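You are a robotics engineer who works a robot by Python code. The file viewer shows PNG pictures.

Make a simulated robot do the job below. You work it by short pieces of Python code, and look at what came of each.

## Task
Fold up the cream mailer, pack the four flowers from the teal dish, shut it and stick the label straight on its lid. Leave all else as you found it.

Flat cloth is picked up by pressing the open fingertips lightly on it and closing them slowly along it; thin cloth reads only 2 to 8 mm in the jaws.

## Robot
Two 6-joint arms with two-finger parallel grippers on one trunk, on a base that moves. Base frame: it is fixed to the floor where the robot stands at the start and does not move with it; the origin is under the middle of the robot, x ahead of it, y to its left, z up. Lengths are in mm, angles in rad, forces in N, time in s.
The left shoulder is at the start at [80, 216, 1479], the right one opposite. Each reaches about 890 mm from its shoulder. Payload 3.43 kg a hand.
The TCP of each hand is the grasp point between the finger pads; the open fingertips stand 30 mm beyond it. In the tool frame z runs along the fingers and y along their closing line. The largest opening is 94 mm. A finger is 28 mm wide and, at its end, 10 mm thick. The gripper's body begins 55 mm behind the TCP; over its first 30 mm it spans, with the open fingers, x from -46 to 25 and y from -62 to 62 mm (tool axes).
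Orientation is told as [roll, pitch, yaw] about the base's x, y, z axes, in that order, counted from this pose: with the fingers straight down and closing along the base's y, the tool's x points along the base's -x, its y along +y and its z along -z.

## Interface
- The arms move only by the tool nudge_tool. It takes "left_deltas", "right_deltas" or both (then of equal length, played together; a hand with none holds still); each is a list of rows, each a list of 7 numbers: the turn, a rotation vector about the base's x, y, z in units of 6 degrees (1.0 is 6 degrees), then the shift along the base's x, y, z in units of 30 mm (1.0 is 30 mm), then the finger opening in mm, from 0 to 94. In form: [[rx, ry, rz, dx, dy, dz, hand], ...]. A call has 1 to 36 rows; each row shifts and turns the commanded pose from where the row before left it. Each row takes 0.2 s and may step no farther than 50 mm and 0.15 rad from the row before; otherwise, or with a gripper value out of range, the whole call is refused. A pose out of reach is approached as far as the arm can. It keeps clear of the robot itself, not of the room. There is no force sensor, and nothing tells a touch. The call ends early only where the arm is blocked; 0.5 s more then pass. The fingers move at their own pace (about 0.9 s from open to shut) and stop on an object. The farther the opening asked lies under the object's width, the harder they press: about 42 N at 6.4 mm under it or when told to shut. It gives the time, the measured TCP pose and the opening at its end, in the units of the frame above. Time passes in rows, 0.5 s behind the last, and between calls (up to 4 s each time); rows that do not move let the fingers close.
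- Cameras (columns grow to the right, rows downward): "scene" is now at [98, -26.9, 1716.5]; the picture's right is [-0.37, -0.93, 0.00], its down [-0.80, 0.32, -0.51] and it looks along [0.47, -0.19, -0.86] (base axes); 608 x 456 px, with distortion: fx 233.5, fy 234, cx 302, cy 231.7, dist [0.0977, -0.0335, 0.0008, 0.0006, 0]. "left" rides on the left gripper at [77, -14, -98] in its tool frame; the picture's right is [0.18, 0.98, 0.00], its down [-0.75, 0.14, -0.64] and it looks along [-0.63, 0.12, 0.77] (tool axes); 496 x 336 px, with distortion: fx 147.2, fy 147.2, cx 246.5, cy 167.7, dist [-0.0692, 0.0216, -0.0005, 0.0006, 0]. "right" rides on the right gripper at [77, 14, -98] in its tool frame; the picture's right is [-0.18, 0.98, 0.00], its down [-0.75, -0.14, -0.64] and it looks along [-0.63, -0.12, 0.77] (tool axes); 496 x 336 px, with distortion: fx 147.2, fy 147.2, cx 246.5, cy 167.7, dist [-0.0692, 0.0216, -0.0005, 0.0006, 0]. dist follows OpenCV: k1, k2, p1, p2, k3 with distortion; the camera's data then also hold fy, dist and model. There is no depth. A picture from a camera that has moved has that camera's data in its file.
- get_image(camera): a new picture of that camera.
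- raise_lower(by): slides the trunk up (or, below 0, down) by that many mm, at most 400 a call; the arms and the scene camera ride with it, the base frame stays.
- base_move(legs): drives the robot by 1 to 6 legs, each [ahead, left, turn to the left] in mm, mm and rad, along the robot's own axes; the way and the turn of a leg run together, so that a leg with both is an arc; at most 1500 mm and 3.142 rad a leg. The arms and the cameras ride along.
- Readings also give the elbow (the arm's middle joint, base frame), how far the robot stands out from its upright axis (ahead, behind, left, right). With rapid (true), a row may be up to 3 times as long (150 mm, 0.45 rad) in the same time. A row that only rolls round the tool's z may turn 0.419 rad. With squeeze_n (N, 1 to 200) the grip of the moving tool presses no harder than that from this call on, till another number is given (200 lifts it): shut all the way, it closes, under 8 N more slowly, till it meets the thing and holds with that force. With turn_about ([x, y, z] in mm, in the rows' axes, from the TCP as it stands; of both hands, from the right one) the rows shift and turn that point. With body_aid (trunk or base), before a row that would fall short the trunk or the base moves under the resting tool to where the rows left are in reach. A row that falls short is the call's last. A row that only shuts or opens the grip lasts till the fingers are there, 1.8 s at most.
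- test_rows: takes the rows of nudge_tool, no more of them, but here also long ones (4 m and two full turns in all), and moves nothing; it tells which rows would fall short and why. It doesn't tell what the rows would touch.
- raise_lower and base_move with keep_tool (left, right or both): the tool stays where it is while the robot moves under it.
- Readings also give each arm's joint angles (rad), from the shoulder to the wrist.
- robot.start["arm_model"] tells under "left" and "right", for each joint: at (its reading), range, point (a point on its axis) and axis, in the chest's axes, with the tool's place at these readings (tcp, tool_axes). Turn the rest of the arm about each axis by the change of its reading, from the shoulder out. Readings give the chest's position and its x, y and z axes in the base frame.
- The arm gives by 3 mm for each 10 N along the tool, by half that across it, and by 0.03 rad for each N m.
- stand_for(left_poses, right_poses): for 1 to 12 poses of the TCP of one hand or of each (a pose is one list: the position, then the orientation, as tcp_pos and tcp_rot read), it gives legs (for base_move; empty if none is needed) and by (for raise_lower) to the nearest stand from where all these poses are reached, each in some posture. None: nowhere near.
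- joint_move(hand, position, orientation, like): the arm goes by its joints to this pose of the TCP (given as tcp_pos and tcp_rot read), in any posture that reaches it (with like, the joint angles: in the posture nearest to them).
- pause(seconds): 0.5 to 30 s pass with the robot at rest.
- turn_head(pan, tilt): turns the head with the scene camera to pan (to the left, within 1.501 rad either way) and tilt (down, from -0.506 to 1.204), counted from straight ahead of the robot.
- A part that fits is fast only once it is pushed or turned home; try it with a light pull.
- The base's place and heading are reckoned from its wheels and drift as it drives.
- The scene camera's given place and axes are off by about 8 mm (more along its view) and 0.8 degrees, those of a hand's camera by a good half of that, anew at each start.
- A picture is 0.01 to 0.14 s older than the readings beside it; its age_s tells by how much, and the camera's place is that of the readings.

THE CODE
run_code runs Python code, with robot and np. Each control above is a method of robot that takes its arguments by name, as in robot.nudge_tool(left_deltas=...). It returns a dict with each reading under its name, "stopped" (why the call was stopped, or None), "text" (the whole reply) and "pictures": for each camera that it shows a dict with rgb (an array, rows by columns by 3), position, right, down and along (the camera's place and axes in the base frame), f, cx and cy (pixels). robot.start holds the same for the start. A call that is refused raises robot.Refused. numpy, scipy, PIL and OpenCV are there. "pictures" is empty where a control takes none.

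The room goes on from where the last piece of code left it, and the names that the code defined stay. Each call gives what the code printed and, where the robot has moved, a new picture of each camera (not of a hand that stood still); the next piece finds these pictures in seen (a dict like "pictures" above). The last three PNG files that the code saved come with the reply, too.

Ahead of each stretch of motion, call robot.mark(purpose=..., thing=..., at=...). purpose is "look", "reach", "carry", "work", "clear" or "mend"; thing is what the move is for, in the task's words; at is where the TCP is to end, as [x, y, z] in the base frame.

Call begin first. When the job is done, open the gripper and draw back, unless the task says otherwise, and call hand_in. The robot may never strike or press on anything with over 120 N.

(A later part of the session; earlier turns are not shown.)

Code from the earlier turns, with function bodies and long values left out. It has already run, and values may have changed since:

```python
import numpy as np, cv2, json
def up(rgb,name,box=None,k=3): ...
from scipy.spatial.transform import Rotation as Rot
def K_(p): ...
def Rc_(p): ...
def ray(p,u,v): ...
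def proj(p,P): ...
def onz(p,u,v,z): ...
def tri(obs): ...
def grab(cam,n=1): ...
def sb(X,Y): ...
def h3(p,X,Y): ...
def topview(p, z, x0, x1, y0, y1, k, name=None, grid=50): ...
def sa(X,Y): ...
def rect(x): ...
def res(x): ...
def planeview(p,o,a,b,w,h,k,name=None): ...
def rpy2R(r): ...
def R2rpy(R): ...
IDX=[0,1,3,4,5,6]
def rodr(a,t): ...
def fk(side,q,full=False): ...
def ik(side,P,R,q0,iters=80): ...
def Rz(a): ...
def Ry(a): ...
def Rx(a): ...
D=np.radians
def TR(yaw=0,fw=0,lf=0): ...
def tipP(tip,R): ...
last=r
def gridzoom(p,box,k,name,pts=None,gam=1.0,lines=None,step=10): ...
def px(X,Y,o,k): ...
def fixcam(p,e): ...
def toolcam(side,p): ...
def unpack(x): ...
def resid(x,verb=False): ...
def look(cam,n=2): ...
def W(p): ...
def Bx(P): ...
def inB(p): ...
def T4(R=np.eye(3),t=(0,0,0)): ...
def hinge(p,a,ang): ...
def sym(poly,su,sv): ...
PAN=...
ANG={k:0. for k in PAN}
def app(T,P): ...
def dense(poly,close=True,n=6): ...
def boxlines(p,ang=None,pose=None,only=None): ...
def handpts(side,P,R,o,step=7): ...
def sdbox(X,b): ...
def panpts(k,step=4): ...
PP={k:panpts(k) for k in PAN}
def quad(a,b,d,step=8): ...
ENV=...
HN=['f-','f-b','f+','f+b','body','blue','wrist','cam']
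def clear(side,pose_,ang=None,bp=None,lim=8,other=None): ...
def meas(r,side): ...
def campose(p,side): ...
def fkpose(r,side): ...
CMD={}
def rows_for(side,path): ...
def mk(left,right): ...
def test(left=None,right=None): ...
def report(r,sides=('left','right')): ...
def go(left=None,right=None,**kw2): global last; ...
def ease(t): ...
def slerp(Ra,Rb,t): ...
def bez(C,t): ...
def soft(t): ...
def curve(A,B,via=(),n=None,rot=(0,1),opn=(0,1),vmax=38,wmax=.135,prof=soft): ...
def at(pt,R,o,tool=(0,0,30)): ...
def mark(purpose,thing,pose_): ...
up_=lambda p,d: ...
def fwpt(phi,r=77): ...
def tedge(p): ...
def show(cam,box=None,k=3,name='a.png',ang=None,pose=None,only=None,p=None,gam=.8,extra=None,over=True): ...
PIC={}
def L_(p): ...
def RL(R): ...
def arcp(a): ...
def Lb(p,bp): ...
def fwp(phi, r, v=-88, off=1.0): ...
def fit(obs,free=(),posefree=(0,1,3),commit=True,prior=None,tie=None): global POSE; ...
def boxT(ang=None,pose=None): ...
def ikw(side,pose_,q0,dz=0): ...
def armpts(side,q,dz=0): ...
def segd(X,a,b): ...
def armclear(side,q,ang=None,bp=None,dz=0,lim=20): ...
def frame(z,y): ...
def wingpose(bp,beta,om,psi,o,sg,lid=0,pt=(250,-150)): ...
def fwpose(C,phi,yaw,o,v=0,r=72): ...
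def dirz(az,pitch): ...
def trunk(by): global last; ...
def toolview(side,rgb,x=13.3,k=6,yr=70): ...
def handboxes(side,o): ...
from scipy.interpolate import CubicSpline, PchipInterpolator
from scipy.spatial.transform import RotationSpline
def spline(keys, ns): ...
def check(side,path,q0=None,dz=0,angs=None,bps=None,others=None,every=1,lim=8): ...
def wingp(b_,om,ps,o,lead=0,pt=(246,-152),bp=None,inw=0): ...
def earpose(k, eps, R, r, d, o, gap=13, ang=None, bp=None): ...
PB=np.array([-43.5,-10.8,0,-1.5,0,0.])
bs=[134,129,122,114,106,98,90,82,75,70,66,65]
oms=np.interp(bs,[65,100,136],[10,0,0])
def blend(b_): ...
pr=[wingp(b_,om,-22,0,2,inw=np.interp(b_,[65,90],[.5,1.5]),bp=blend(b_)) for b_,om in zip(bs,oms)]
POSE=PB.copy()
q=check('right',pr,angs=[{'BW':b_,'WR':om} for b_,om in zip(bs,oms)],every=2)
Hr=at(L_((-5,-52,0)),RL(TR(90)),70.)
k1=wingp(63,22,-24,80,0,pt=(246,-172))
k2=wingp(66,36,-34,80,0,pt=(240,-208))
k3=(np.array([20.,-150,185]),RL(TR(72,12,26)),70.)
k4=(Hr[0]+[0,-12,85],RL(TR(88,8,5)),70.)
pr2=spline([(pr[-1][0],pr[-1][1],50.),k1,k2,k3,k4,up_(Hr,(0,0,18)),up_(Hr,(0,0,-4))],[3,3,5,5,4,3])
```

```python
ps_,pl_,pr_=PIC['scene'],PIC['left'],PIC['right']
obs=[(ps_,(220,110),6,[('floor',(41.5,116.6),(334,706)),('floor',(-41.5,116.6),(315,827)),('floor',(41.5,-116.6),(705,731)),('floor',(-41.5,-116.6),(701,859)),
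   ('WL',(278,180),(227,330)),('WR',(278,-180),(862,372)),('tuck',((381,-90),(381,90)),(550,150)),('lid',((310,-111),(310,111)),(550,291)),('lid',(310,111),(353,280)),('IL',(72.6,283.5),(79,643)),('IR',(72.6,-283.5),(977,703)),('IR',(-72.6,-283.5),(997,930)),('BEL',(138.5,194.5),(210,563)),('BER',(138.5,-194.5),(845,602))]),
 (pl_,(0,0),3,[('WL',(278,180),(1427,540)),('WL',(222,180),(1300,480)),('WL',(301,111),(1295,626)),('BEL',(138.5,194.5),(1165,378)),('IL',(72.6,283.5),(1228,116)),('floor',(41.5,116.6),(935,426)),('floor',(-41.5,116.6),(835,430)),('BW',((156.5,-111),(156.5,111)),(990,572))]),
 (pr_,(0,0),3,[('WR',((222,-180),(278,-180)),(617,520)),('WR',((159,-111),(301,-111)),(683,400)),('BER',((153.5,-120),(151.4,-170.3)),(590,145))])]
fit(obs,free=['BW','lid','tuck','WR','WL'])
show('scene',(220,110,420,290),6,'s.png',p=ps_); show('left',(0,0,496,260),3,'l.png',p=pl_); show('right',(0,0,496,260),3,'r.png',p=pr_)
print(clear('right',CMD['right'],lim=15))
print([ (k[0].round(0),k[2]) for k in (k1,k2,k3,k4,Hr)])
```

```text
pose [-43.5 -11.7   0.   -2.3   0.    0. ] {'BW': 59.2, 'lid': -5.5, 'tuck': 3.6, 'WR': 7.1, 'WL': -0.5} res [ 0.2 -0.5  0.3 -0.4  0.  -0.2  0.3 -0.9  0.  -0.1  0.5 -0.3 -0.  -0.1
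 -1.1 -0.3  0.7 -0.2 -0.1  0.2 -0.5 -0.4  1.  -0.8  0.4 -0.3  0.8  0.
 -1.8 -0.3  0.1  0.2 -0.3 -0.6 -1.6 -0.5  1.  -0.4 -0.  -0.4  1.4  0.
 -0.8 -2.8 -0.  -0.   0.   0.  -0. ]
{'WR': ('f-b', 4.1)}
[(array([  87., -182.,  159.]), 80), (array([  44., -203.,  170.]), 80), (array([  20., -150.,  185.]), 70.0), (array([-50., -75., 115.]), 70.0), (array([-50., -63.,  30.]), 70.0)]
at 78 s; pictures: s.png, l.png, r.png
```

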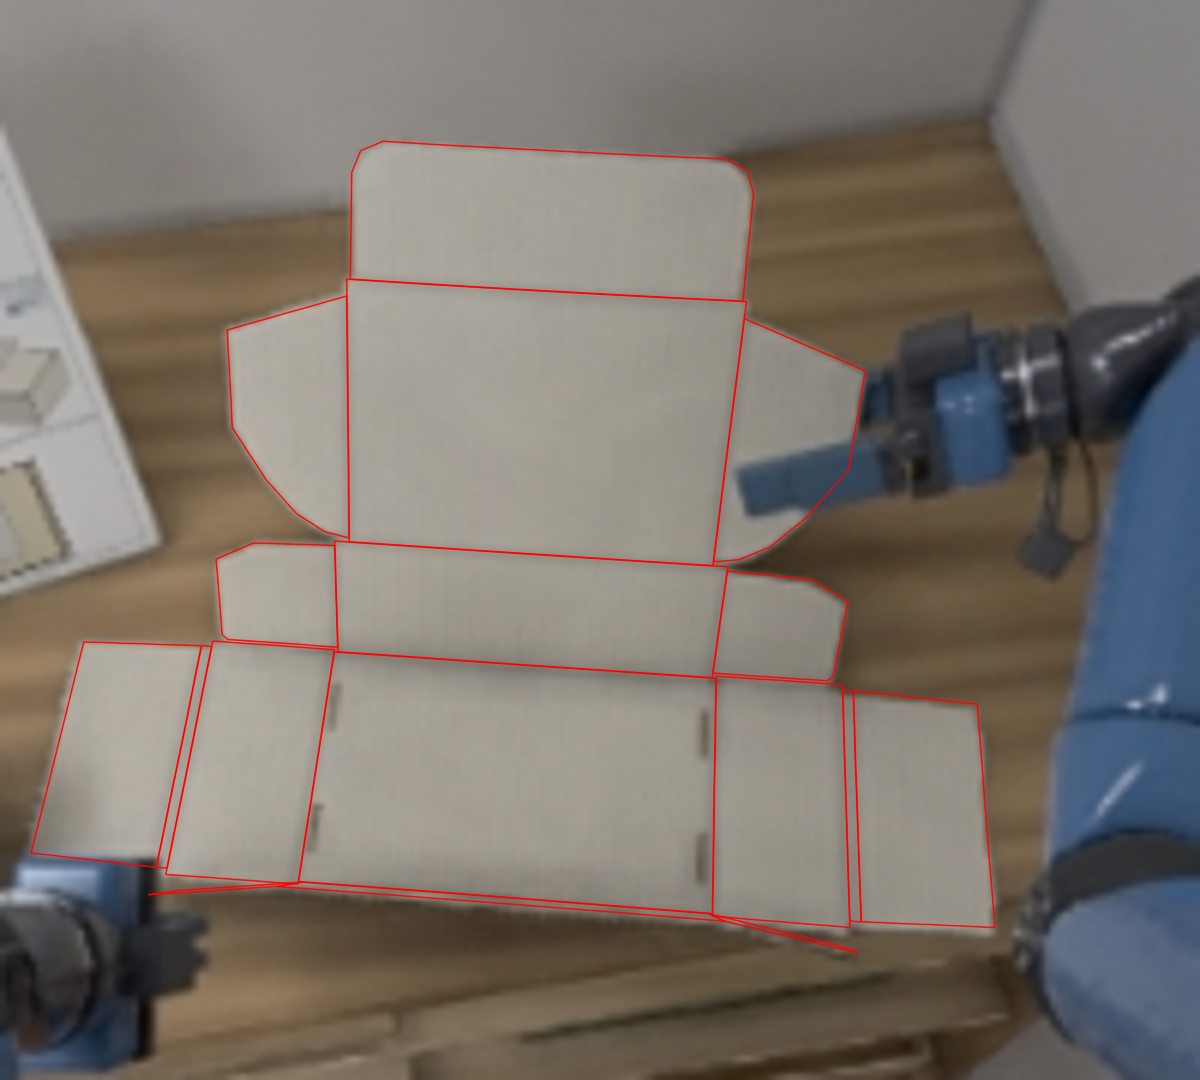

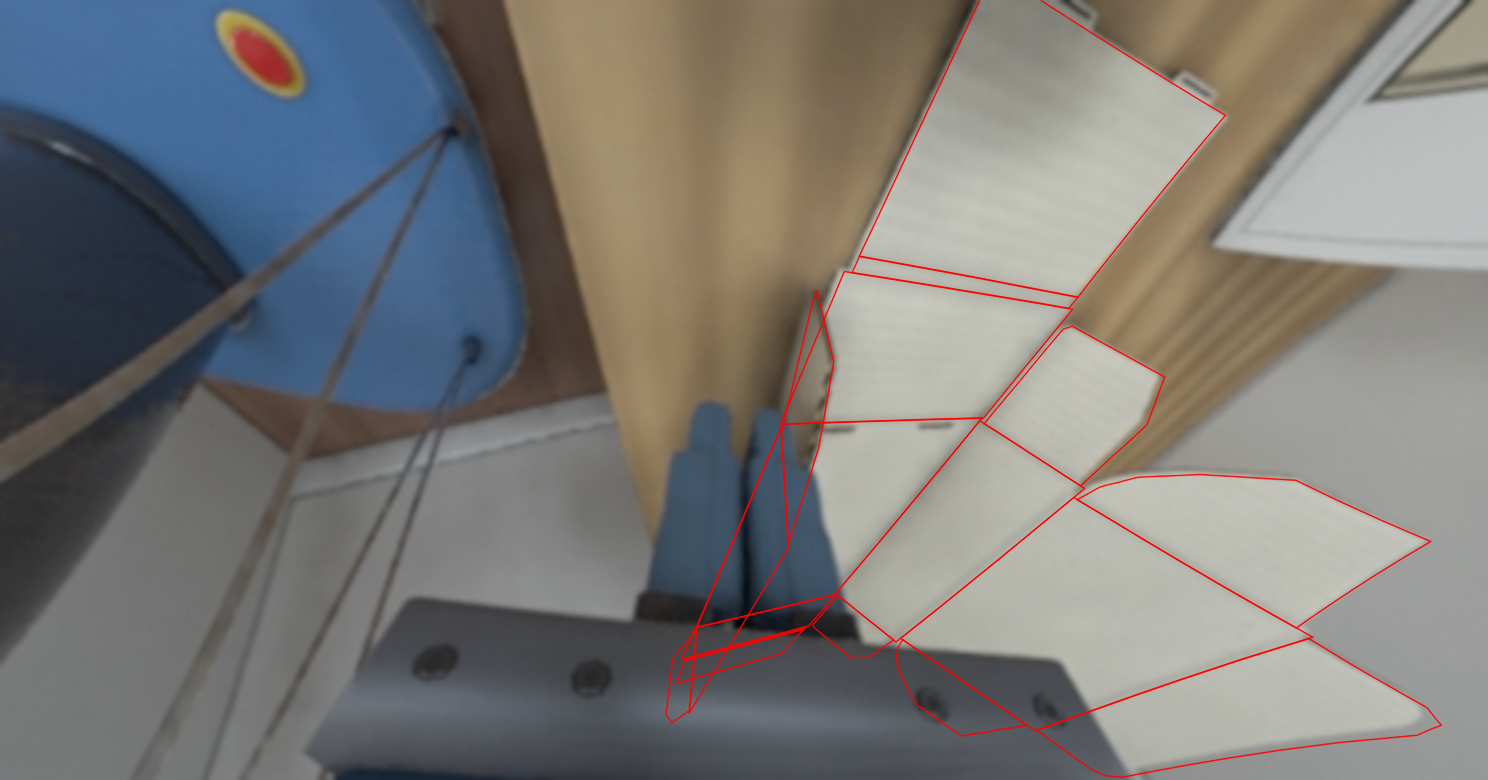

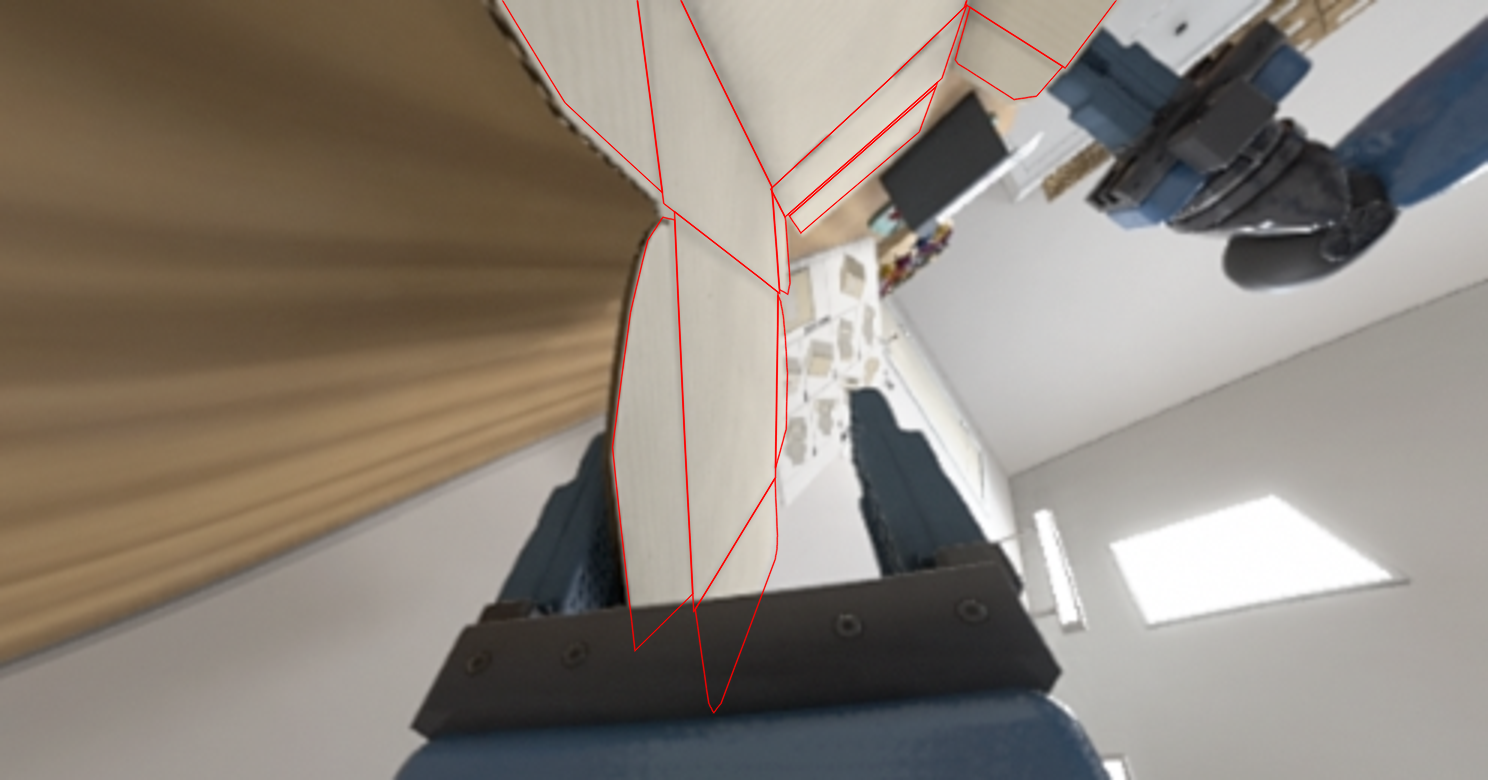

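```python
ANG['tuck']=0; ANG['WR']=5; ANG['WL']=0; ANG['FW']=67
print({k:(len(v),v.min(0).round(0),v.max(0).round(0)) for k,v in ENV.items()})
for k in (CMD['right'],k1,k2,k3,k4): print(k[0].round(0),'z',k[1][:,2].round(2),'y',k[1][:,1].round(2),clear('right',k,lim=12))
def fwpin(v,r,o,yaw=90,phi=None,bp=None):
    a={} if phi is None else {'FW':phi}
    T=boxT(a,bp)['FW']; R=T[:3,:3]@frame([1,0,0],[0,0,-1 if yaw>0 else 1])
    return (app(T,[-78.5-r,v,-.75]),R,o)
Pf=fwpin(-50,52,26); print(Pf[0],Pf[1].round(2))
Pa=fwpin(-50,125,56)
for p in (Pa,Pf):
    check('right',[p])
path=spline([CMD['right'],k1,k2,(np.array([-20,-160,190.]),slerp(k3[1],Pf[1],.25),70),Pa,Pf],[2,3,4,6,4])
check('right',path,others=CMD['left'],lim=12); test(right=path)
```

```text
{'sheet': (2106, array([-55., 229.,   2.]), array([249., 670., 262.])), 'disp': (435, array([-207.,  280.,    0.]), array([-62., 408.,  80.]))}
[  95. -166.  154.] z [ 0.    0.91 -0.41] y [-0.87  0.2   0.45] {'WR': ('f-b', 1.7)}
[  87. -182.  159.] z [ 0.14  0.84 -0.52] y [-0.82  0.4   0.42] {'WR': ('f-b', -1.9)}
[  44. -203.  170.] z [ 0.24  0.66 -0.71] y [-0.72  0.61  0.33] {}
[  20. -150.  185.] z [ 0.22  0.42 -0.88] y [-0.92  0.39 -0.04] {}
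[-50. -75. 115.] z [ 0.14  0.08 -0.99] y [-0.99  0.07 -0.14] {}
[-144.93100374  -57.75060745   47.57320403] [[-0.04 -0.92  0.39]
 [-1.    0.04 -0.02]
 [ 0.   -0.39 -0.92]]
r 0 [-173.  -57.  115.] o56 q [-0.81 -0.32  2.36 -0.34 -1.8  -0.71]  dq1.51 
r 0 [-145.  -58.   48.] o26 q [-0.71 -0.31  2.14 -0.31 -1.56 -0.73]  dq1.48 
r 0 [  93. -171.  156.] o78 q [ 0.39  0.35  1.43  1.12 -1.81 -0.95]  dq0.10 WR:f-b=-0
r 1 [  87. -182.  159.] o80 q [ 0.4   0.3   1.55  1.06 -1.8  -0.87]  dq0.12 WR:f-b=-2
r 2 [  75. -193.  163.] o80 q [ 0.42  0.25  1.67  0.99 -1.8  -0.78]  dq0.12 WR:f-=-3
r 3 [  60. -200.  166.] o80 q [ 0.42  0.21  1.79  0.92 -1.83 -0.7 ]  dq0.12 WR:f-=3
r 4 [  44. -203.  170.] o80 q [ 0.41  0.17  1.89  0.83 -1.87 -0.68]  dq0.11 
r 5 [  31. -200.  177.] o78 q [ 0.37  0.15  1.99  0.73 -1.92 -0.72]  dq0.10 
r 6 [  17. -191.  183.] o75 q [ 0.3   0.13  2.08  0.61 -1.97 -0.82]  dq0.11 
r 7 [   1. -177.  188.] o72 q [ 0.21  0.1   2.17  0.49 -2.01 -0.94]  dq0.13 
r 8 [ -20. -160.  190.] o70 q [ 0.11  0.05  2.27  0.35 -2.01 -1.04] ERR 4 dq0.14 
r 9 [ -48. -140.  187.] o68 q [-0.03 -0.02  2.36  0.2  -2.   -1.1 ]  dq0.15 
r 10 [ -80. -119.  180.] o65 q [-0.19 -0.11  2.43  0.05 -1.96 -1.1 ]  dq0.16 
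r 11 [-112.  -99.  169.] o63 q [-0.38 -0.2   2.46 -0.09 -1.92 -1.03]  dq0.19 
r 12 [-141.  -81.  154.] o61 q [-0.57 -0.26  2.46 -0.21 -1.87 -0.91]  dq0.19 
r 13 [-163.  -66.  136.] o58 q [-0.72 -0.3   2.42 -0.3  -1.84 -0.8 ]  dq0.15 
r 14 [-173.  -57.  115.] o56 q [-0.81 -0.32  2.36 -0.34 -1.8  -0.71]  dq0.09 
r 15 [-171.  -53.   92.] o48 q [-0.81 -0.32  2.29 -0.34 -1.73 -0.68]  dq0.07 
r 16 [-161.  -54.   70.] o41 q [-0.78 -0.32  2.22 -0.33 -1.65 -0.69]  dq0.08 FW:f-b=11
r 17 [-150.  -56.   54.] o34 q [-0.73 -0.32  2.16 -0.31 -1.59 -0.72]  dq0.06 FW:f-b=11
r 18 [-145.  -58.   48.] o26 q [-0.71 -0.31  2.14 -0.31 -1.56 -0.73]  dq0.03 FW:f-b=10
right_deltas 19 rows, max step 39.8 mm 0.201 rad
every row is in reach
at 78 s; pictures: scene
```

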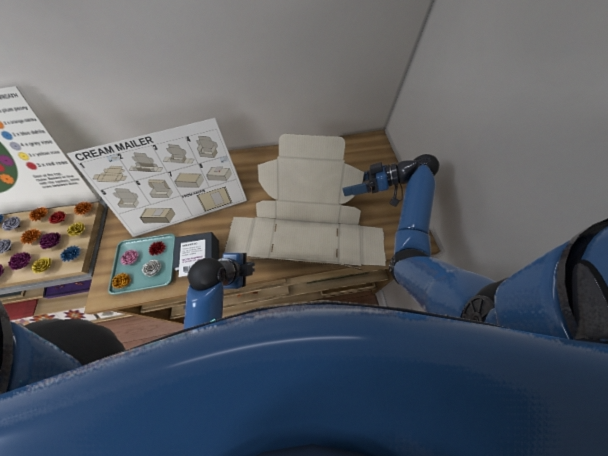

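```python
def mind(side,pose_,ang=None,bp=None,skip=(),other=None):
    c=clear(side,pose_,ang,bp,lim=60,other=other); c={k:v for k,v in c.items() if k not in skip}
    if not c: return (60,'')
    k=min(c,key=lambda k:c[k][1]); return (c[k][1],k+':'+c[k][0])
K1=(k1[0]-k1[1][:,1]*9+[0,-2,0],k1[1],86); K2=(k2[0]+[8,-10,-6],k2[1],84)
K3=(np.array([-25,-168,172.]),slerp(k2[1],Pf[1],.5),70)
Pa=fwpin(-52,122,52)
pr=spline([CMD['right'],K1,K2,K3,Pa,Pf],[2,3,4,6,4])
check('right',pr,others=CMD['left'],lim=12); test(right=pr)
```

```text
r 0 [  96. -173.  154.] o81 q [ 0.39  0.36  1.41  1.12 -1.81 -0.96]  dq0.09 WR:f-b=5
r 1 [  94. -188.  156.] o86 q [ 0.41  0.33  1.5   1.06 -1.79 -0.89]  dq0.09 WR:f-b=10
r 2 [  85. -201.  158.] o85 q [ 0.43  0.28  1.61  0.99 -1.8  -0.81]  dq0.11 
r 3 [  69. -210.  161.] o85 q [ 0.43  0.24  1.73  0.91 -1.82 -0.74]  dq0.12 WR:f-=10
r 4 [  52. -213.  164.] o84 q [ 0.42  0.19  1.85  0.83 -1.86 -0.71]  dq0.11 
r 5 [  35. -210.  168.] o80 q [ 0.39  0.16  1.95  0.73 -1.9  -0.74]  dq0.10 
r 6 [  18. -200.  171.] o77 q [ 0.33  0.12  2.05  0.63 -1.94 -0.8 ]  dq0.10 
r 7 [  -1. -186.  172.] o74 q [ 0.25  0.07  2.15  0.51 -1.96 -0.89]  dq0.12 
r 8 [ -25. -168.  172.] o70 q [ 0.15  0.    2.25  0.38 -1.96 -0.97]  dq0.13 
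r 9 [ -54. -147.  169.] o67 q [ 0.01 -0.08  2.34  0.24 -1.94 -1.01]  dq0.14 
r 10 [ -85. -125.  164.] o64 q [-0.16 -0.16  2.41  0.09 -1.9  -1.01]  dq0.17 
r 11 [-116. -104.  156.] o61 q [-0.35 -0.23  2.45 -0.06 -1.86 -0.96]  dq0.20 
r 12 [-143.  -85.  145.] o58 q [-0.55 -0.29  2.45 -0.19 -1.84 -0.87]  dq0.20 
r 13 [-163.  -69.  130.] o55 q [-0.71 -0.31  2.41 -0.29 -1.82 -0.78]  dq0.16 
r 14 [-172.  -59.  112.] o52 q [-0.8  -0.32  2.35 -0.34 -1.78 -0.71]  dq0.09 
r 15 [-170.  -54.   91.] o46 q [-0.81 -0.33  2.28 -0.34 -1.72 -0.69]  dq0.07 
r 16 [-160.  -55.   70.] o39 q [-0.77 -0.32  2.21 -0.33 -1.65 -0.7 ]  dq0.07 FW:f-b=10
r 17 [-150.  -57.   54.] o32 q [-0.73 -0.32  2.16 -0.31 -1.59 -0.72]  dq0.06 FW:f-b=11
r 18 [-145.  -58.   48.] o26 q [-0.71 -0.31  2.14 -0.31 -1.56 -0.73]  dq0.03 FW:f-b=10
right_deltas 19 rows, max step 38.6 mm 0.167 rad
every row is in reach
at 78 s; pictures: scene
```

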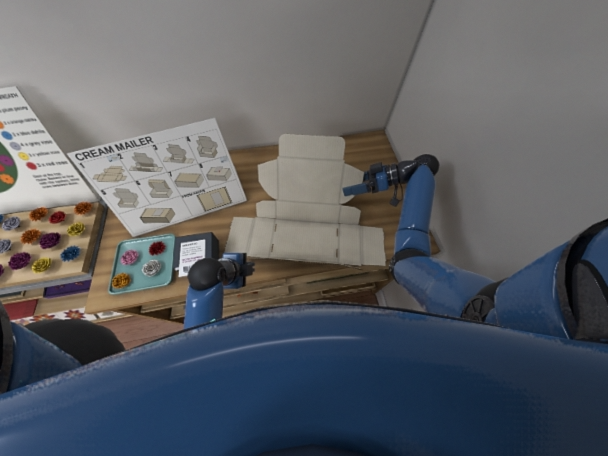

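```python
def rodon(side,k,eps,R,r,d,o,ang=None,bp=None,want=0.):
    # closed fingers touching the outer face of ear k (bisection on the gap)
    a=dict(ang or {}); a[k]=eps; X=app(boxT(a,bp)[k],PP[k]); hb=handboxes(side,o)[:4]
    lo,hi=0,60
    for _ in range(14):
        g=(lo+hi)/2; P,_,_=earpose(k,eps,R,r,d,o,g,ang,bp); Xt=(X-P)@R
        if min(sdbox(Xt,b).min() for b in hb)>want+1.5: hi=g
        else: lo=g
    return earpose(k,eps,R,r,d,o,hi,ang,bp),hi
import itertools
for eps in (0,30,60,90,120):
    res=[]
    for yaw,fw,lf,r in itertools.product((-90,-60,-120,180),(-20,-5,10,25),(-45,-30,-15,0),(25,40)):
        R=RL(TR(yaw,fw,lf)); p,g=rodon('left','BEL',eps,R,r,54,6)
        m=mind('left',p,{'BEL':eps,'FEL':58},skip=('BEL',))
        res.append((m[0],m[1],yaw,fw,lf,r,round(g)))
    res.sort(key=lambda x:-(min(x[0],16)-.4*x[6]))
    print(eps); [print('  ',x) for x in res[:10]]
```

```text
0
   (11.7, 'WL:body', -60, 10, -30, 40, 46)
   (17.3, 'IL:cam', -60, 25, -30, 25, 60)
   (19.0, 'WL:body', -60, 25, -30, 40, 60)
   (3.3, 'WL:body', -60, -5, -30, 40, 34)
   (13.3, 'WL:body', -90, 25, -30, 25, 60)
   (3.0, 'sheet:body', -60, 10, -45, 40, 39)
   (0.4, 'WL:body', -90, -5, -30, 40, 35)
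   (0.9, 'sheet:body', -60, -5, -30, 25, 37)
   (6.7, 'sheet:body', -60, 10, -30, 25, 52)
   (np.float64(9.6), 'table:body', 180, 25, -30, 25, 60)
30
   (30.3, 'OL:f+', -60, -5, -45, 40, 15)
   (17.4, 'OL:f-', -90, -5, -45, 25, 19)
   (20.2, 'WL:body', -90, -5, -45, 40, 19)
   (22.0, 'sheet:cam', -120, 10, -45, 40, 20)
   (15.0, 'OL:f+', -60, -5, -45, 25, 18)
   (15.6, 'WL:body', -120, -5, -30, 25, 20)
   (27.0, 'OL:f-', -90, 10, -45, 40, 22)
   (18.6, 'WL:body', -60, -5, -30, 40, 22)
   (21.3, 'disp:cam', -60, 10, -45, 40, 24)
   (23.3, 'disp:blue', -120, 25, -45, 40, 24)
60
   (29.3, 'OL:f-', -120, -5, -45, 25, 14)
   (33.3, 'WL:body', -120, -5, -45, 40, 14)
   (23.2, 'WL:body', -120, -5, -30, 40, 15)
   (28.5, 'OL:f-', -120, 10, -45, 25, 15)
   (41.4, 'OL:f-', -120, 10, -45, 40, 15)
   (44.8, 'OL:f-', -120, 10, -30, 40, 15)
   (43.8, 'BW:f+', 180, -5, -45, 40, 15)
   (30.8, 'WL:body', -60, -5, -45, 40, 16)
   (27.3, 'WL:body', -120, -5, -30, 25, 16)
   (20.9, 'WL:body', -120, -5, -15, 25, 16)
90
   (22.3, 'WL:cam', 180, -5, -45, 25, 10)
   (22.6, 'WL:cam', 180, -5, -45, 40, 10)
   (39.0, 'OL:f-', 180, 10, -45, 25, 11)
   (35.0, 'WL:body', -90, -5, -45, 25, 12)
   (32.9, 'WL:body', -90, -5, -45, 40, 12)
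   (45.7, 'FEL:body', -90, 10, -45, 40, 12)
   (17.0, 'WL:cam', 180, -5, -30, 40, 12)
   (44.4, 'BW:f-', 180, 10, -45, 40, 12)
   (17.0, 'disp:cam', -90, 10, -45, 25, 13)
   (20.1, 'WL:body', -60, -5, -45, 40, 13)
120
   (19.3, 'FEL:body', 180, 25, -45, 40, 7)
   (17.6, 'FEL:blue', -60, 25, -45, 25, 8)
   (31.2, 'FEL:body', -60, 10, -45, 25, 9)
   (39.7, 'BW:f+', -60, 10, -45, 40, 9)
   (24.9, 'FEL:cam', -60, 25, -45, 40, 9)
   (16.5, 'FEL:body', -120, 10, -45, 25, 9)
   (17.6, 'FEL:body', -90, 10, -45, 25, 10)
   (29.4, 'FEL:body', -90, 10, -45, 40, 10)
   (24.5, 'WL:body', -120, -5, -45, 25, 10)
   (31.0, 'FEL:body', -120, 10, -45, 40, 10)
at 78 s; pictures: none, as the robot has not moved
```

```python
pr=spline([CMD['right'],K1,K2,K3,Pa,Pf],[2,4,4,6,4])
test(right=pr)
RLe=RL(TR(-90,22,-10))
Lf,g=rodon('left','FEL',-8,RLe,32,54,6,want=5); print(Lf[0],g)
pl=[CMD['left']]*14+curve(CMD['left'],Lf,n=6)
check('left',pl[13:],others=pr[13:],lim=12)
```

```text
right_deltas 20 rows, max step 38.6 mm 0.166 rad
every row is in reach
[-169.85018399  168.02469583   43.64096092] 26.546630859375
l 0 [-185.  167.   86.] o6 q [-0.09 -0.47  2.36  0.19 -1.51 -1.58]  dq0.01 
l 1 [-184.  167.   83.] o6 q [-0.09 -0.47  2.35  0.19 -1.5  -1.59]  dq0.01 
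l 2 [-181.  167.   74.] o6 q [-0.09 -0.47  2.32  0.19 -1.48 -1.59]  dq0.03 
l 3 [-178.  167.   65.] o6 q [-0.09 -0.46  2.29  0.19 -1.45 -1.6 ]  dq0.03 
l 4 [-174.  168.   55.] o6 q [-0.09 -0.45  2.25  0.19 -1.43 -1.61]  dq0.03 FEL:f+b=8
l 5 [-171.  168.   47.] o6 q [-0.09 -0.45  2.22  0.2  -1.4  -1.62]  dq0.03 FEL:f+b=6
l 6 [-170.  168.   44.] o6 q [-0.08 -0.44  2.21  0.2  -1.4  -1.62]  dq0.01 FEL:f+b=6
at 78 s; pictures: scene
```

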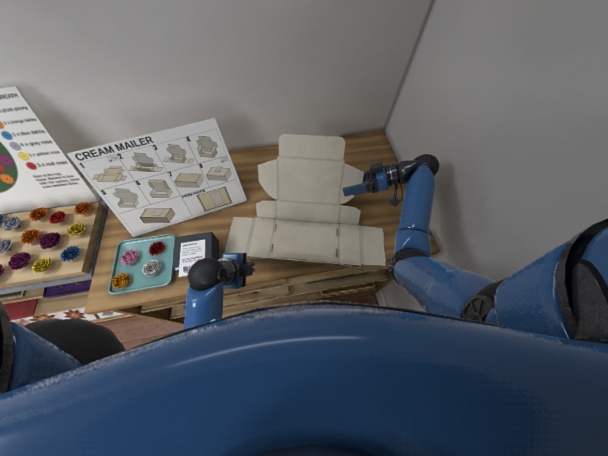

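```python
def rdist(A,B): return Rot.from_matrix(A@B.T).magnitude()
def resample(dense,vmax=38,wmax=.135,n=None,e0=1.2,e1=1.6,vfun=None):
    # rows along a dense path, each within the limits, eased at both ends
    vm=[vmax if vfun is None else vfun(i/(len(dense)-1)) for i in range(len(dense)-1)]
    c=np.r_[0,np.cumsum([max(np.linalg.norm(a[0]-b[0])/v,rdist(a[1],b[1])/wmax,abs(a[2]-b[2])/22,1e-6) for a,b,v in zip(dense,dense[1:],vm)])]
    n=n or int(np.ceil(c[-1]+(e0+e1)/2))
    t=np.linspace(0,n,n*40+1); v=np.minimum(1,np.minimum(t/max(e0,1e-3),(n-t)/max(e1,1e-3))); s=np.r_[0,np.cumsum((v[1:]+v[:-1])/2)]; s=s/s[-1]*c[-1]
    out=[]
    for x in s[40::40]:
        i=min(np.searchsorted(c,x,side='right')-1,len(c)-2); f=min(1,(x-c[i])/(c[i+1]-c[i])); a,b=dense[i],dense[i+1]
        out.append((a[0]+(b[0]-a[0])*f,slerp(a[1],b[1],f),float(a[2]+(b[2]-a[2])*f)))
    return out
def dense(keys,m=16):
    from scipy.interpolate import PchipInterpolator
    t=np.r_[0,np.cumsum([max(np.linalg.norm(a[0]-b[0])/38,rdist(a[1],b[1])/.135,.3)**.8 for a,b in zip(keys,keys[1:])])]
    tt=np.concatenate([np.linspace(a,b,m,endpoint=False) for a,b in zip(t,t[1:])]+[t[-1:]])
    P=CubicSpline(t,[k[0] for k in keys],bc_type='natural')(tt)
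    R=RotationSpline(t,Rot.from_matrix([k[1] for k in keys]))(tt).as_matrix()
    o=np.interp(tt,t,[k[2] for k in keys]); return [(P[i],R[i],float(o[i])) for i in range(len(tt))]
def flow(keys,**kw): return resample(dense(keys),**kw)
Pb=fwpin(-50,88,40)
pr=flow([CMD['right'],K1,K2,K3,Pa,Pb,Pf],vfun=lambda s:38 if s<.66 else 24)
check('right',pr,others=CMD['left'],lim=10)
kw,_=mk(None,pr); v=np.array(kw['right_deltas']); print(len(v),np.linalg.norm(v[:,:3],axis=1).max()*D(6))
```

```text
r 0 [  97. -172.  154.] o79 q [ 0.39  0.38  1.36  1.15 -1.83 -0.99]  dq0.03 WR:f-b=5
r 1 [  96. -185.  155.] o85 q [ 0.41  0.34  1.48  1.07 -1.8  -0.9 ]  dq0.12 
r 2 [  82. -199.  158.] o85 q [ 0.42  0.27  1.63  0.98 -1.8  -0.81]  dq0.15 WR:f-=10
r 3 [  60. -210.  163.] o84 q [ 0.43  0.21  1.79  0.87 -1.84 -0.73]  dq0.16 
r 4 [  40. -214.  168.] o81 q [ 0.41  0.17  1.93  0.75 -1.9  -0.72]  dq0.14 
r 5 [  25. -209.  171.] o78 q [ 0.36  0.14  2.02  0.65 -1.94 -0.77]  dq0.10 
r 6 [  11. -198.  173.] o75 q [ 0.3   0.1   2.1   0.56 -1.96 -0.84]  dq0.09 
r 7 [  -6. -183.  173.] o72 q [ 0.23  0.06  2.18  0.47 -1.97 -0.91]  dq0.09 
r 8 [ -28. -165.  172.] o70 q [ 0.13 -0.01  2.26  0.36 -1.96 -0.97]  dq0.11 
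r 9 [ -57. -145.  168.] o67 q [ 0.   -0.09  2.35  0.23 -1.94 -1.01]  dq0.13 
r 10 [ -88. -123.  162.] o64 q [-0.16 -0.17  2.42  0.09 -1.9  -1.  ]  dq0.17 
r 11 [-119. -103.  155.] o61 q [-0.36 -0.24  2.45 -0.06 -1.86 -0.94]  dq0.20 
r 12 [-148.  -82.  143.] o58 q [-0.58 -0.29  2.45 -0.2  -1.83 -0.84]  dq0.22 
r 13 [-171.  -62.  121.] o53 q [-0.77 -0.32  2.38 -0.32 -1.8  -0.73]  dq0.19 
r 14 [-167.  -57.   95.] o45 q [-0.78 -0.32  2.3  -0.33 -1.73 -0.71]  dq0.08 
r 15 [-156.  -57.   74.] o37 q [-0.74 -0.32  2.23 -0.31 -1.65 -0.72]  dq0.08 
r 16 [-148.  -58.   55.] o29 q [-0.72 -0.32  2.16 -0.31 -1.58 -0.73]  dq0.07 
r 17 [-145.  -58.   48.] o26 q [-0.71 -0.31  2.14 -0.31 -1.56 -0.73]  dq0.02 FW:f-b=10
18 0.13455731970574408
at 78 s; pictures: none, as the robot has not moved
```

```python
pl=[CMD['left']]*(len(pr)-5)+curve(CMD['left'],Lf,n=5)
mark('reach','cream mailer: front wall, to hold it',Pf)
r=go(pl,pr,squeeze_n=40)
show('scene',(220,110,420,290),6,'s.png'); show('left',(0,0,496,260),3,'l.png'); show('right',(0,0,496,260),3,'r.png')
```

```text
left: cmd [-169.9  168.    43.6] meas-cmd [-0.8 -0.7  0.1] fk-cmd [-0.2 -1.1  1.5] rot [ 0.1 -0.1  0.3] open 6.8 (cmd 6) q [-0.09 -0.45  2.22  0.19 -1.39 -1.61]
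right: cmd [-144.9  -57.8   47.6] meas-cmd [-1.  -0.4 -1.5] fk-cmd [-1.7  0.3 -1.2] rot [-0.1 -0.   0.1] open 26.3 (cmd 26) q [-0.72 -0.32  2.14 -0.31 -1.56 -0.72]
t 82.3 stopped None chest [280.0, -289.7, 1349.2]
Traceback (most recent call last):
  File "code20", line 6, in show
    gridzoom(p,box,k,name,lines=(boxlines(p,ang,pose,only)+(extra(p) if extra else [])) if over else None,gam=gam); return p
                                 ~~~~~~~~^^^^^^^^^^^^^^^^^
  File "code17", line 34, in boxlines
    return [(proj(q,app(T[k],dense(PAN[k][3]))),(255,0,0)) for k in PAN if only is None or k in only]
                             ~~~~~^^^^^^^^^^^
  File "code65", line 15, in dense
    t=np.r_[0,np.cumsum([max(np.linalg.norm(a[0]-b[0])/38,rdist(a[1],b[1])/.135,.3)**.8 for a,b in zip(keys,keys[1:])])]
                                                          ~~~~~^^^^^^^^^^^
  File "code65", line 1, in rdist
    def rdist(A,B): return Rot.from_matrix(A@B.T).magnitude()
                                           ~^~~~
TypeError: unsupported operand type(s) for @: 'numpy.float64' and 'numpy.float64'
at 82 s; pictures: scene, right, left
```

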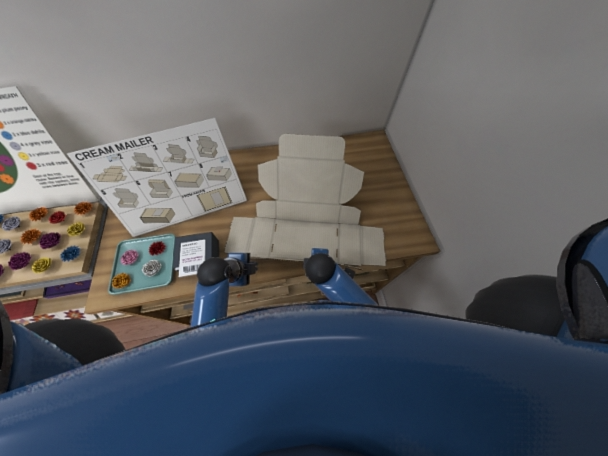

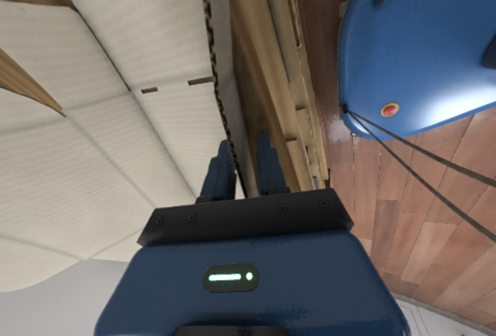

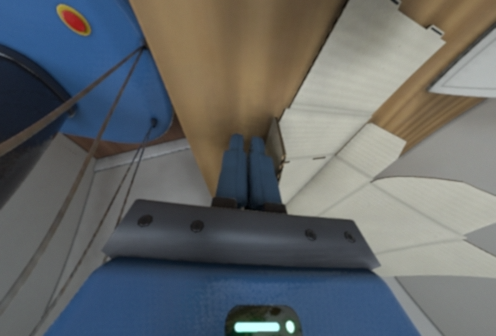

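```python
dpath=dense
def flow(keys,**kw): return resample(dpath(keys),**kw)
def dense(poly,n=12):
    P=np.array(poly,float); Q=np.roll(P,-1,0)
    return np.vstack([np.linspace(a,b,n,endpoint=False) for a,b in zip(P,Q)]+[P[:1]])
show('scene',(220,110,420,290),6,'s.png'); show('left',(0,0,496,260),3,'l.png'); show('right',(0,0,496,260),3,'r.png')
```

```text
at 82 s; pictures: s.png, l.png, r.png
```

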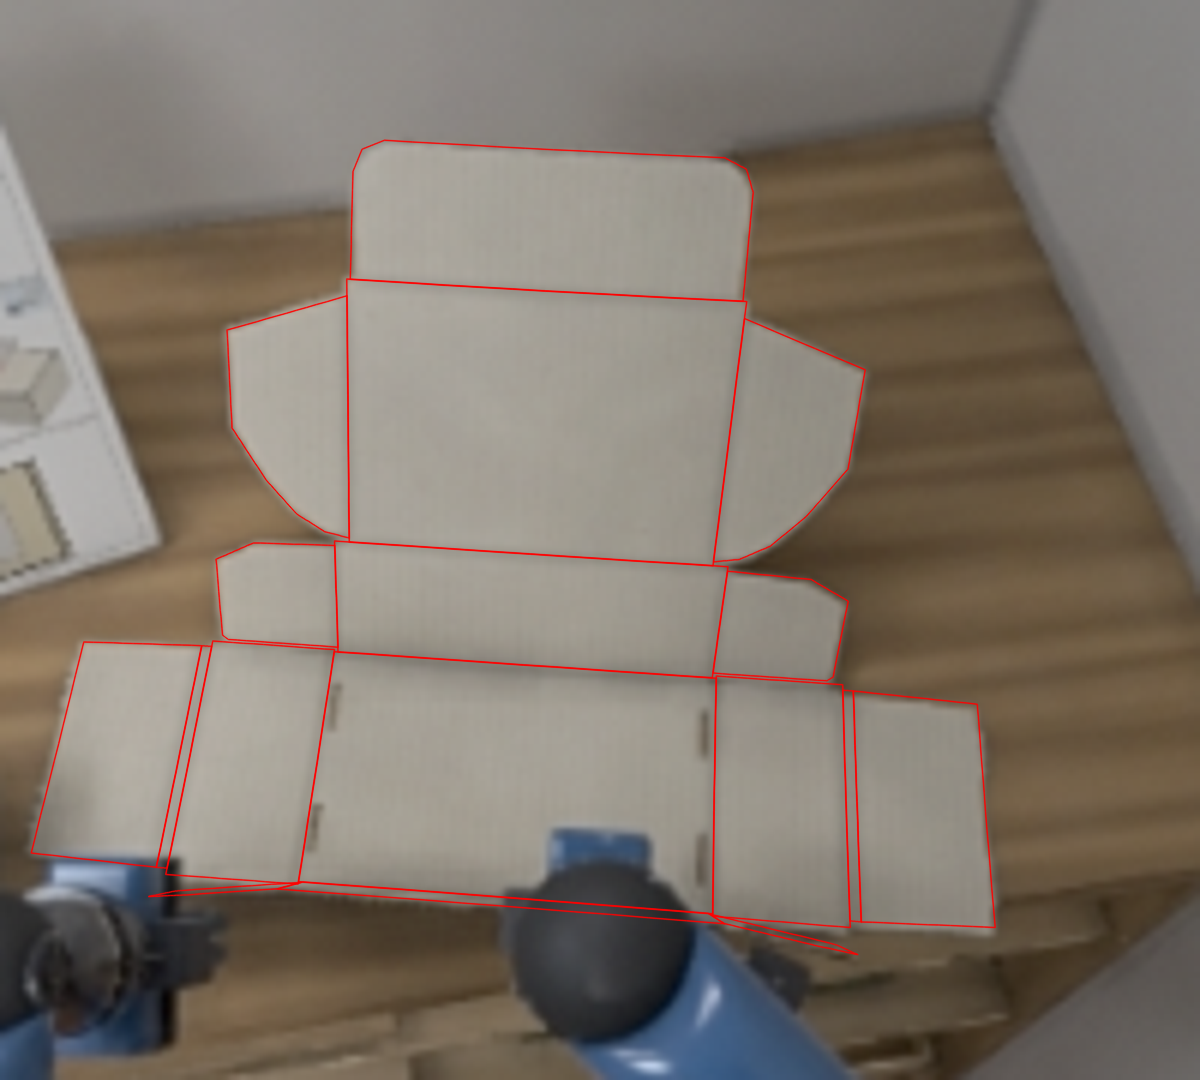

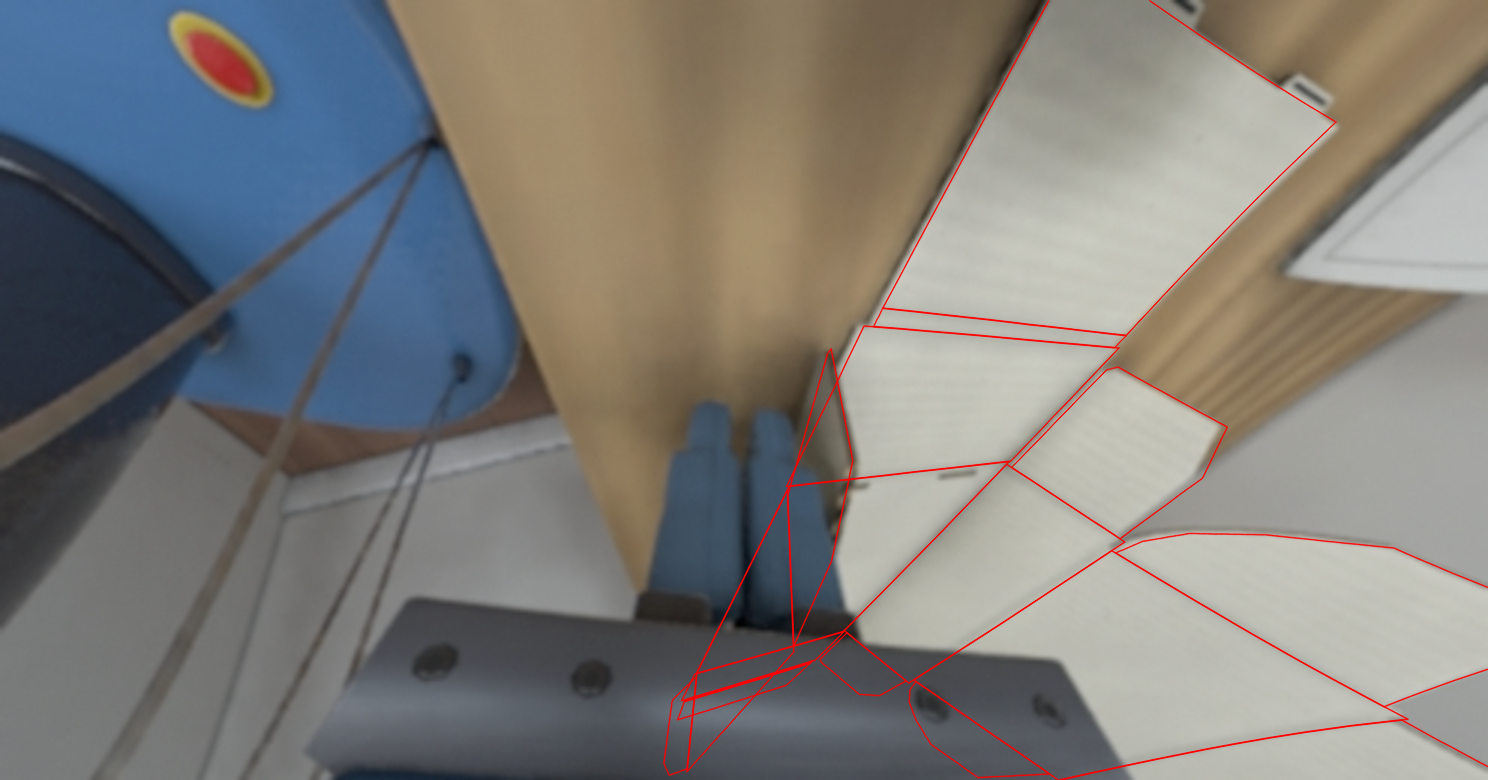

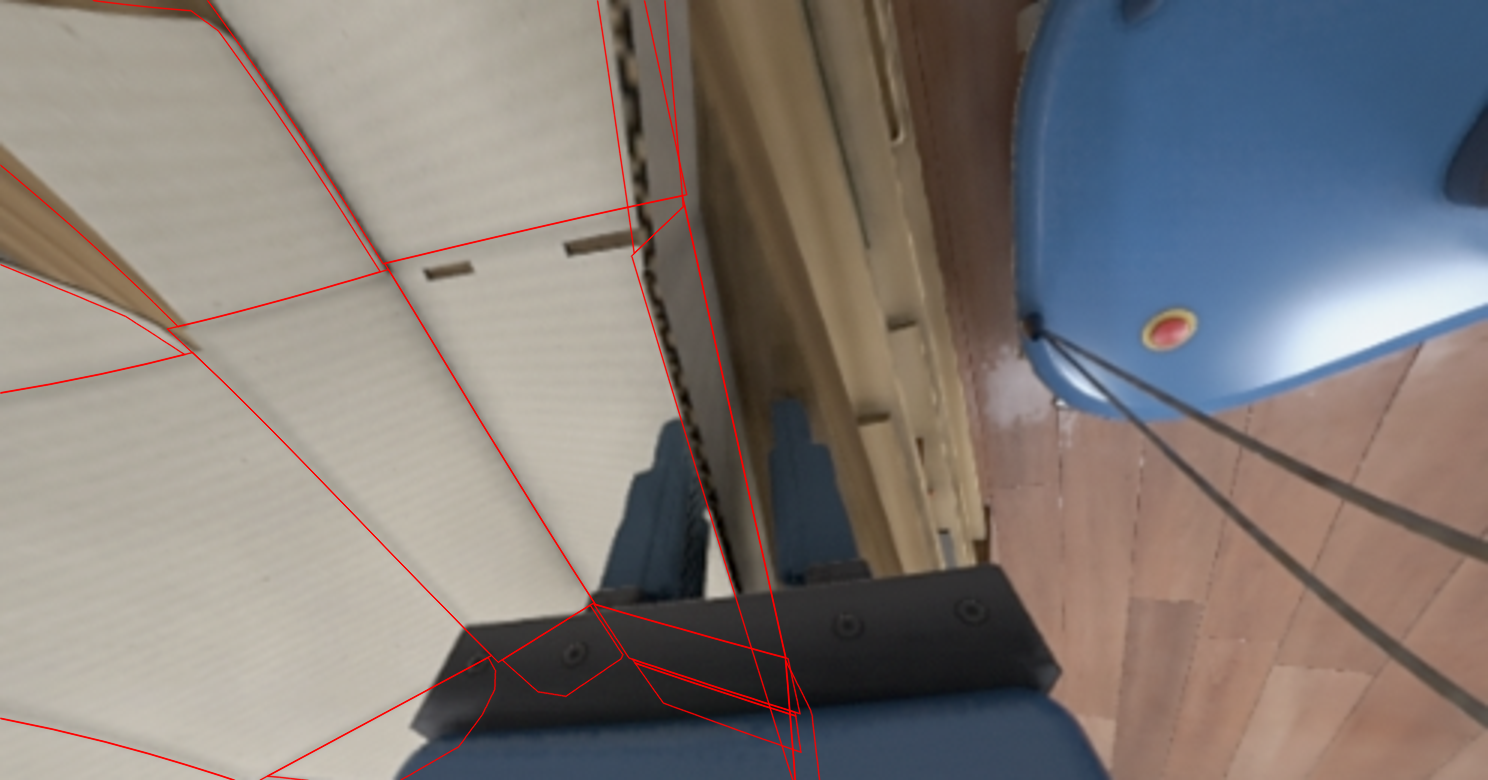

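```python
res=[]
for yaw,fw,lf,r in itertools.product((-105,-90,-75,-60,-45,-30),(-12,-4,4,12),(-52,-45,-38),(35,46)):
    R=RL(TR(yaw,fw,lf)); p,g=rodon('left','BEL',0,R,r,58,6,want=3)
    m=mind('left',p,{'FEL':58},skip=('BEL',))
    p2=up_(p,-R[:,2]*45+[-15,0,5]); m2=mind('left',p2,{'FEL':58},skip=('BEL',))
    res.append((min(m[0],m2[0]),m,m2,yaw,fw,lf,r,round(g)))
res.sort(key=lambda x:-x[0]); [print(x) for x in res[:14]]
```

```text
(8.2, (8.2, 'sheet:body'), (46.2, 'WL:f+'), -90, 12, -38, 46, 46)
(8.1, (8.1, 'sheet:body'), (48.0, 'WL:f-'), -60, 12, -38, 46, 43)
(6.9, (6.9, 'sheet:body'), (45.4, 'WL:f-'), -45, 12, -38, 46, 45)
(6.1, (6.1, 'sheet:body'), (48.5, 'WL:f+'), -75, 12, -38, 46, 43)
(5.6, (5.6, 'sheet:body'), (44.3, 'OL:f-'), -45, 12, -38, 35, 46)
(3.9, (3.9, 'sheet:body'), (42.3, 'OL:f-'), -60, 12, -38, 35, 47)
(3.5, (3.5, 'sheet:body'), (51.3, 'OL:f-'), -60, 12, -45, 46, 40)
(2.9, (2.9, 'sheet:body'), (24.7, 'sheet:body'), -75, 4, -38, 46, 37)
(2.8, (2.8, 'sheet:body'), (42.9, 'OL:f-'), -90, 12, -38, 35, 53)
(2.4, (2.4, 'sheet:blue'), (24.2, 'sheet:blue'), -90, 4, -38, 46, 40)
(2.4, (2.4, 'sheet:body'), (50.9, 'WL:f-'), -45, 12, -45, 46, 41)
(2.1, (2.1, 'sheet:body'), (46.1, 'WL:f-'), -60, 4, -38, 46, 37)
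(2.0, (2.0, 'sheet:body'), (21.0, 'sheet:body'), -45, 4, -38, 46, 40)
(1.9, (1.9, 'sheet:blue'), (24.5, 'sheet:body'), -90, 12, -45, 46, 44)
at 82 s; pictures: none, as the robot has not moved
```

```python
FEk=[(-8,32,54,(-90,22,-10),5),(20,32,54,(-90,20,-14),0),(50,30,54,(-90,17,-19),0),(85,26,54,(-90,13,-25),0),(120,22,54,(-90,10,-30),0)]
Fk=[]
for e,r_,d,o,wn in FEk:
    p,g=rodon('left','FEL',e,RL(TR(*o)),r_,d,6,want=wn); Fk.append(p); print(e,p[0].round(0),round(g),mind('left',p,{'FEL':e},skip=('FEL',),other=CMD['right']))
BEk=[(0,58,62,(-90,10,-40),5),(25,48,57,(-90,7,-40),0),(55,34,54,(-90,5,-38),0),(88,24,54,(-90,5,-36),0),(118,18,54,(-90,8,-35),0)]
Bk=[]
for e,r_,d,o,wn in BEk:
    p,g=rodon('left','BEL',e,RL(TR(*o)),r_,d,6,want=wn); Bk.append(p); print(e,p[0].round(0),round(g),'tip',(p[0]+30*p[1][:,2]).round(0),clear('left',p,{'FEL':58,'BEL':e},lim=25,other=CMD['right']))
check('left',Fk+Bk,angs=[{'FEL':k[0]} for k in FEk]+[{'FEL':58,'BEL':k[0]} for k in BEk],others=CMD['right'],lim=15)
```

```text
-8 [-170.  168.   44.] 27 (36.0, 'OL:f+')
20 [-140.  178.   56.] 23 (19.5, 'disp:cam')
50 [-108.  169.   66.] 19 (21.5, 'disp:cam')
85 [-85. 141.  71.] 14 (36.1, 'OL:f-')
120 [-80. 112.  67.] 17 (33.1, 'floor:f-')
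0 [ 97. 184.  55.] 34 tip [101. 165.  32.] {'BEL': ('f-b', 6.5), 'sheet': ('body', 10.5)}
25 [ 61. 185.  65.] 23 tip [ 64. 166.  43.] {'BEL': ('f-', 1.5)}
55 [ 28. 170.  70.] 19 tip [ 30. 152.  46.] {'BEL': ('f-', 1.5)}
88 [  5. 140.  72.] 14 tip [  7. 122.  48.] {'BEL': ('f-', 1.5)}
118 [ -1. 110.  67.] 13 tip [ 2. 92. 43.] {'FEL': ('body', 19.0), 'BEL': ('f+', 1.5)}
l 0 [-170.  168.   44.] o6 q [-0.08 -0.44  2.21  0.2  -1.4  -1.62]  dq0.01 FEL:f+b=6
l 1 [-140.  178.   56.] o6 q [ 0.   -0.32  2.17  0.29 -1.53 -1.67]  dq0.13 FEL:f+b=2 disp:cam=20
l 2 [-108.  169.   66.] o6 q [ 0.01 -0.19  2.09  0.37 -1.64 -1.63]  dq0.13 FEL:f+=2 disp:cam=22
l 3 [-85. 141.  71.] o6 q [-0.03 -0.09  1.99  0.46 -1.7  -1.56]  dq0.10 FEL:f+=2
l 4 [-80. 112.  67.] o6 q [-0.07 -0.06  1.92  0.54 -1.7  -1.51]  dq0.08 FEL:f-=2
l 5 [ 97. 184.  55.] o6 q [ 0.1   0.5   1.07  0.72 -1.57 -1.78]  dq0.85 BEL:f-b=6 sheet:body=10
l 6 [ 61. 185.  65.] o6 q [ 0.11  0.41  1.24  0.71 -1.7  -1.73]  dq0.17 BEL:f-=2
l 7 [ 28. 170.  70.] o6 q [ 0.09  0.32  1.41  0.68 -1.77 -1.67]  dq0.17 BEL:f-=2
l 8 [  5. 140.  72.] o6 q [ 0.02  0.24  1.55  0.65 -1.77 -1.59]  dq0.14 BEL:f-=2
l 9 [ -1. 110.  67.] o6 q [-0.06  0.18  1.62  0.62 -1.68 -1.53]  dq0.09 BEL:f+=2
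at 82 s; pictures: none, as the robot has not moved
```

```python
SH=np.array([-10,-8,0.]); BP2=POSE.copy(); BP2[:3]+=SH
BEk=[(0,58,62,(-90,13,-40),5),(25,48,57,(-90,9,-40),0),(55,34,54,(-90,6,-38),0),(88,24,54,(-90,6,-36),0),(118,18,54,(-90,8,-35),0)]
Bk=[rodon('left','BEL',e,RL(TR(*o)),r_,d,6,bp=BP2,want=wn)[0] for e,r_,d,o,wn in BEk]
print(clear('left',Bk[0],{'FEL':58},BP2,lim=25))
Bpre=up_(Bk[0],-Bk[0][1][:,2]*42+[-12,0,4]); print(Bpre[0],clear('left',Bpre,{'FEL':58},BP2,lim=25))
p1=flow([CMD['left']]+Fk[1:],vmax=24,e1=1.5)
p2=flow([Fk[-1],(np.array([-58,146,78.]),RL(TR(-90,10,-31)),6),(np.array([0,190,92.]),RL(TR(-90,11,-35)),6),Bpre],vmax=36)
prr=[(CMD['right'][0],CMD['right'][1],0)]; Rh0=prr[0]
prr=[Rh0]*(len(p1)+2)+curve(Rh0,up_(Rh0,SH),n=len(p2)-2)
print(len(p1),len(p2))
check('left',p2,q0=ikw('left',p1[-1],np.array(last['left_joint angles']))[0],angs={'FEL':58},bps=[POSE]*3+[BP2],others=prr[len(p1):],lim=15)
```

```text
{'BEL': ('f-b', 6.5), 'sheet': ('body', 21.3)}
[ 68.92164851 202.20506227  87.53775459] {'BEL': ('f-', 16.3)}
8 7
l 0 [-73. 124.  71.] o6 q [-0.04 -0.03  1.91  0.55 -1.73 -1.53]  dq0.04 FEL:f-b=-2
l 1 [-55. 150.  79.] o6 q [ 0.04  0.03  1.86  0.58 -1.78 -1.58]  dq0.07 FEL:f-=5 disp:cam=25
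l 2 [-31. 172.  87.] o6 q [ 0.1   0.11  1.78  0.61 -1.8  -1.61]  dq0.08 disp:cam=18
l 3 [ -3. 189.  92.] o6 q [ 0.13  0.19  1.68  0.65 -1.8  -1.64]  dq0.11 disp:cam=24
l 4 [ 29. 198.  92.] o6 q [ 0.15  0.28  1.54  0.69 -1.76 -1.67]  dq0.14 
l 5 [ 59. 201.  89.] o6 q [ 0.15  0.36  1.4   0.72 -1.7  -1.7 ]  dq0.14 
l 6 [ 69. 202.  88.] o6 q [ 0.15  0.38  1.35  0.73 -1.68 -1.71]  dq0.05
at 82 s; pictures: none, as the robot has not moved
```

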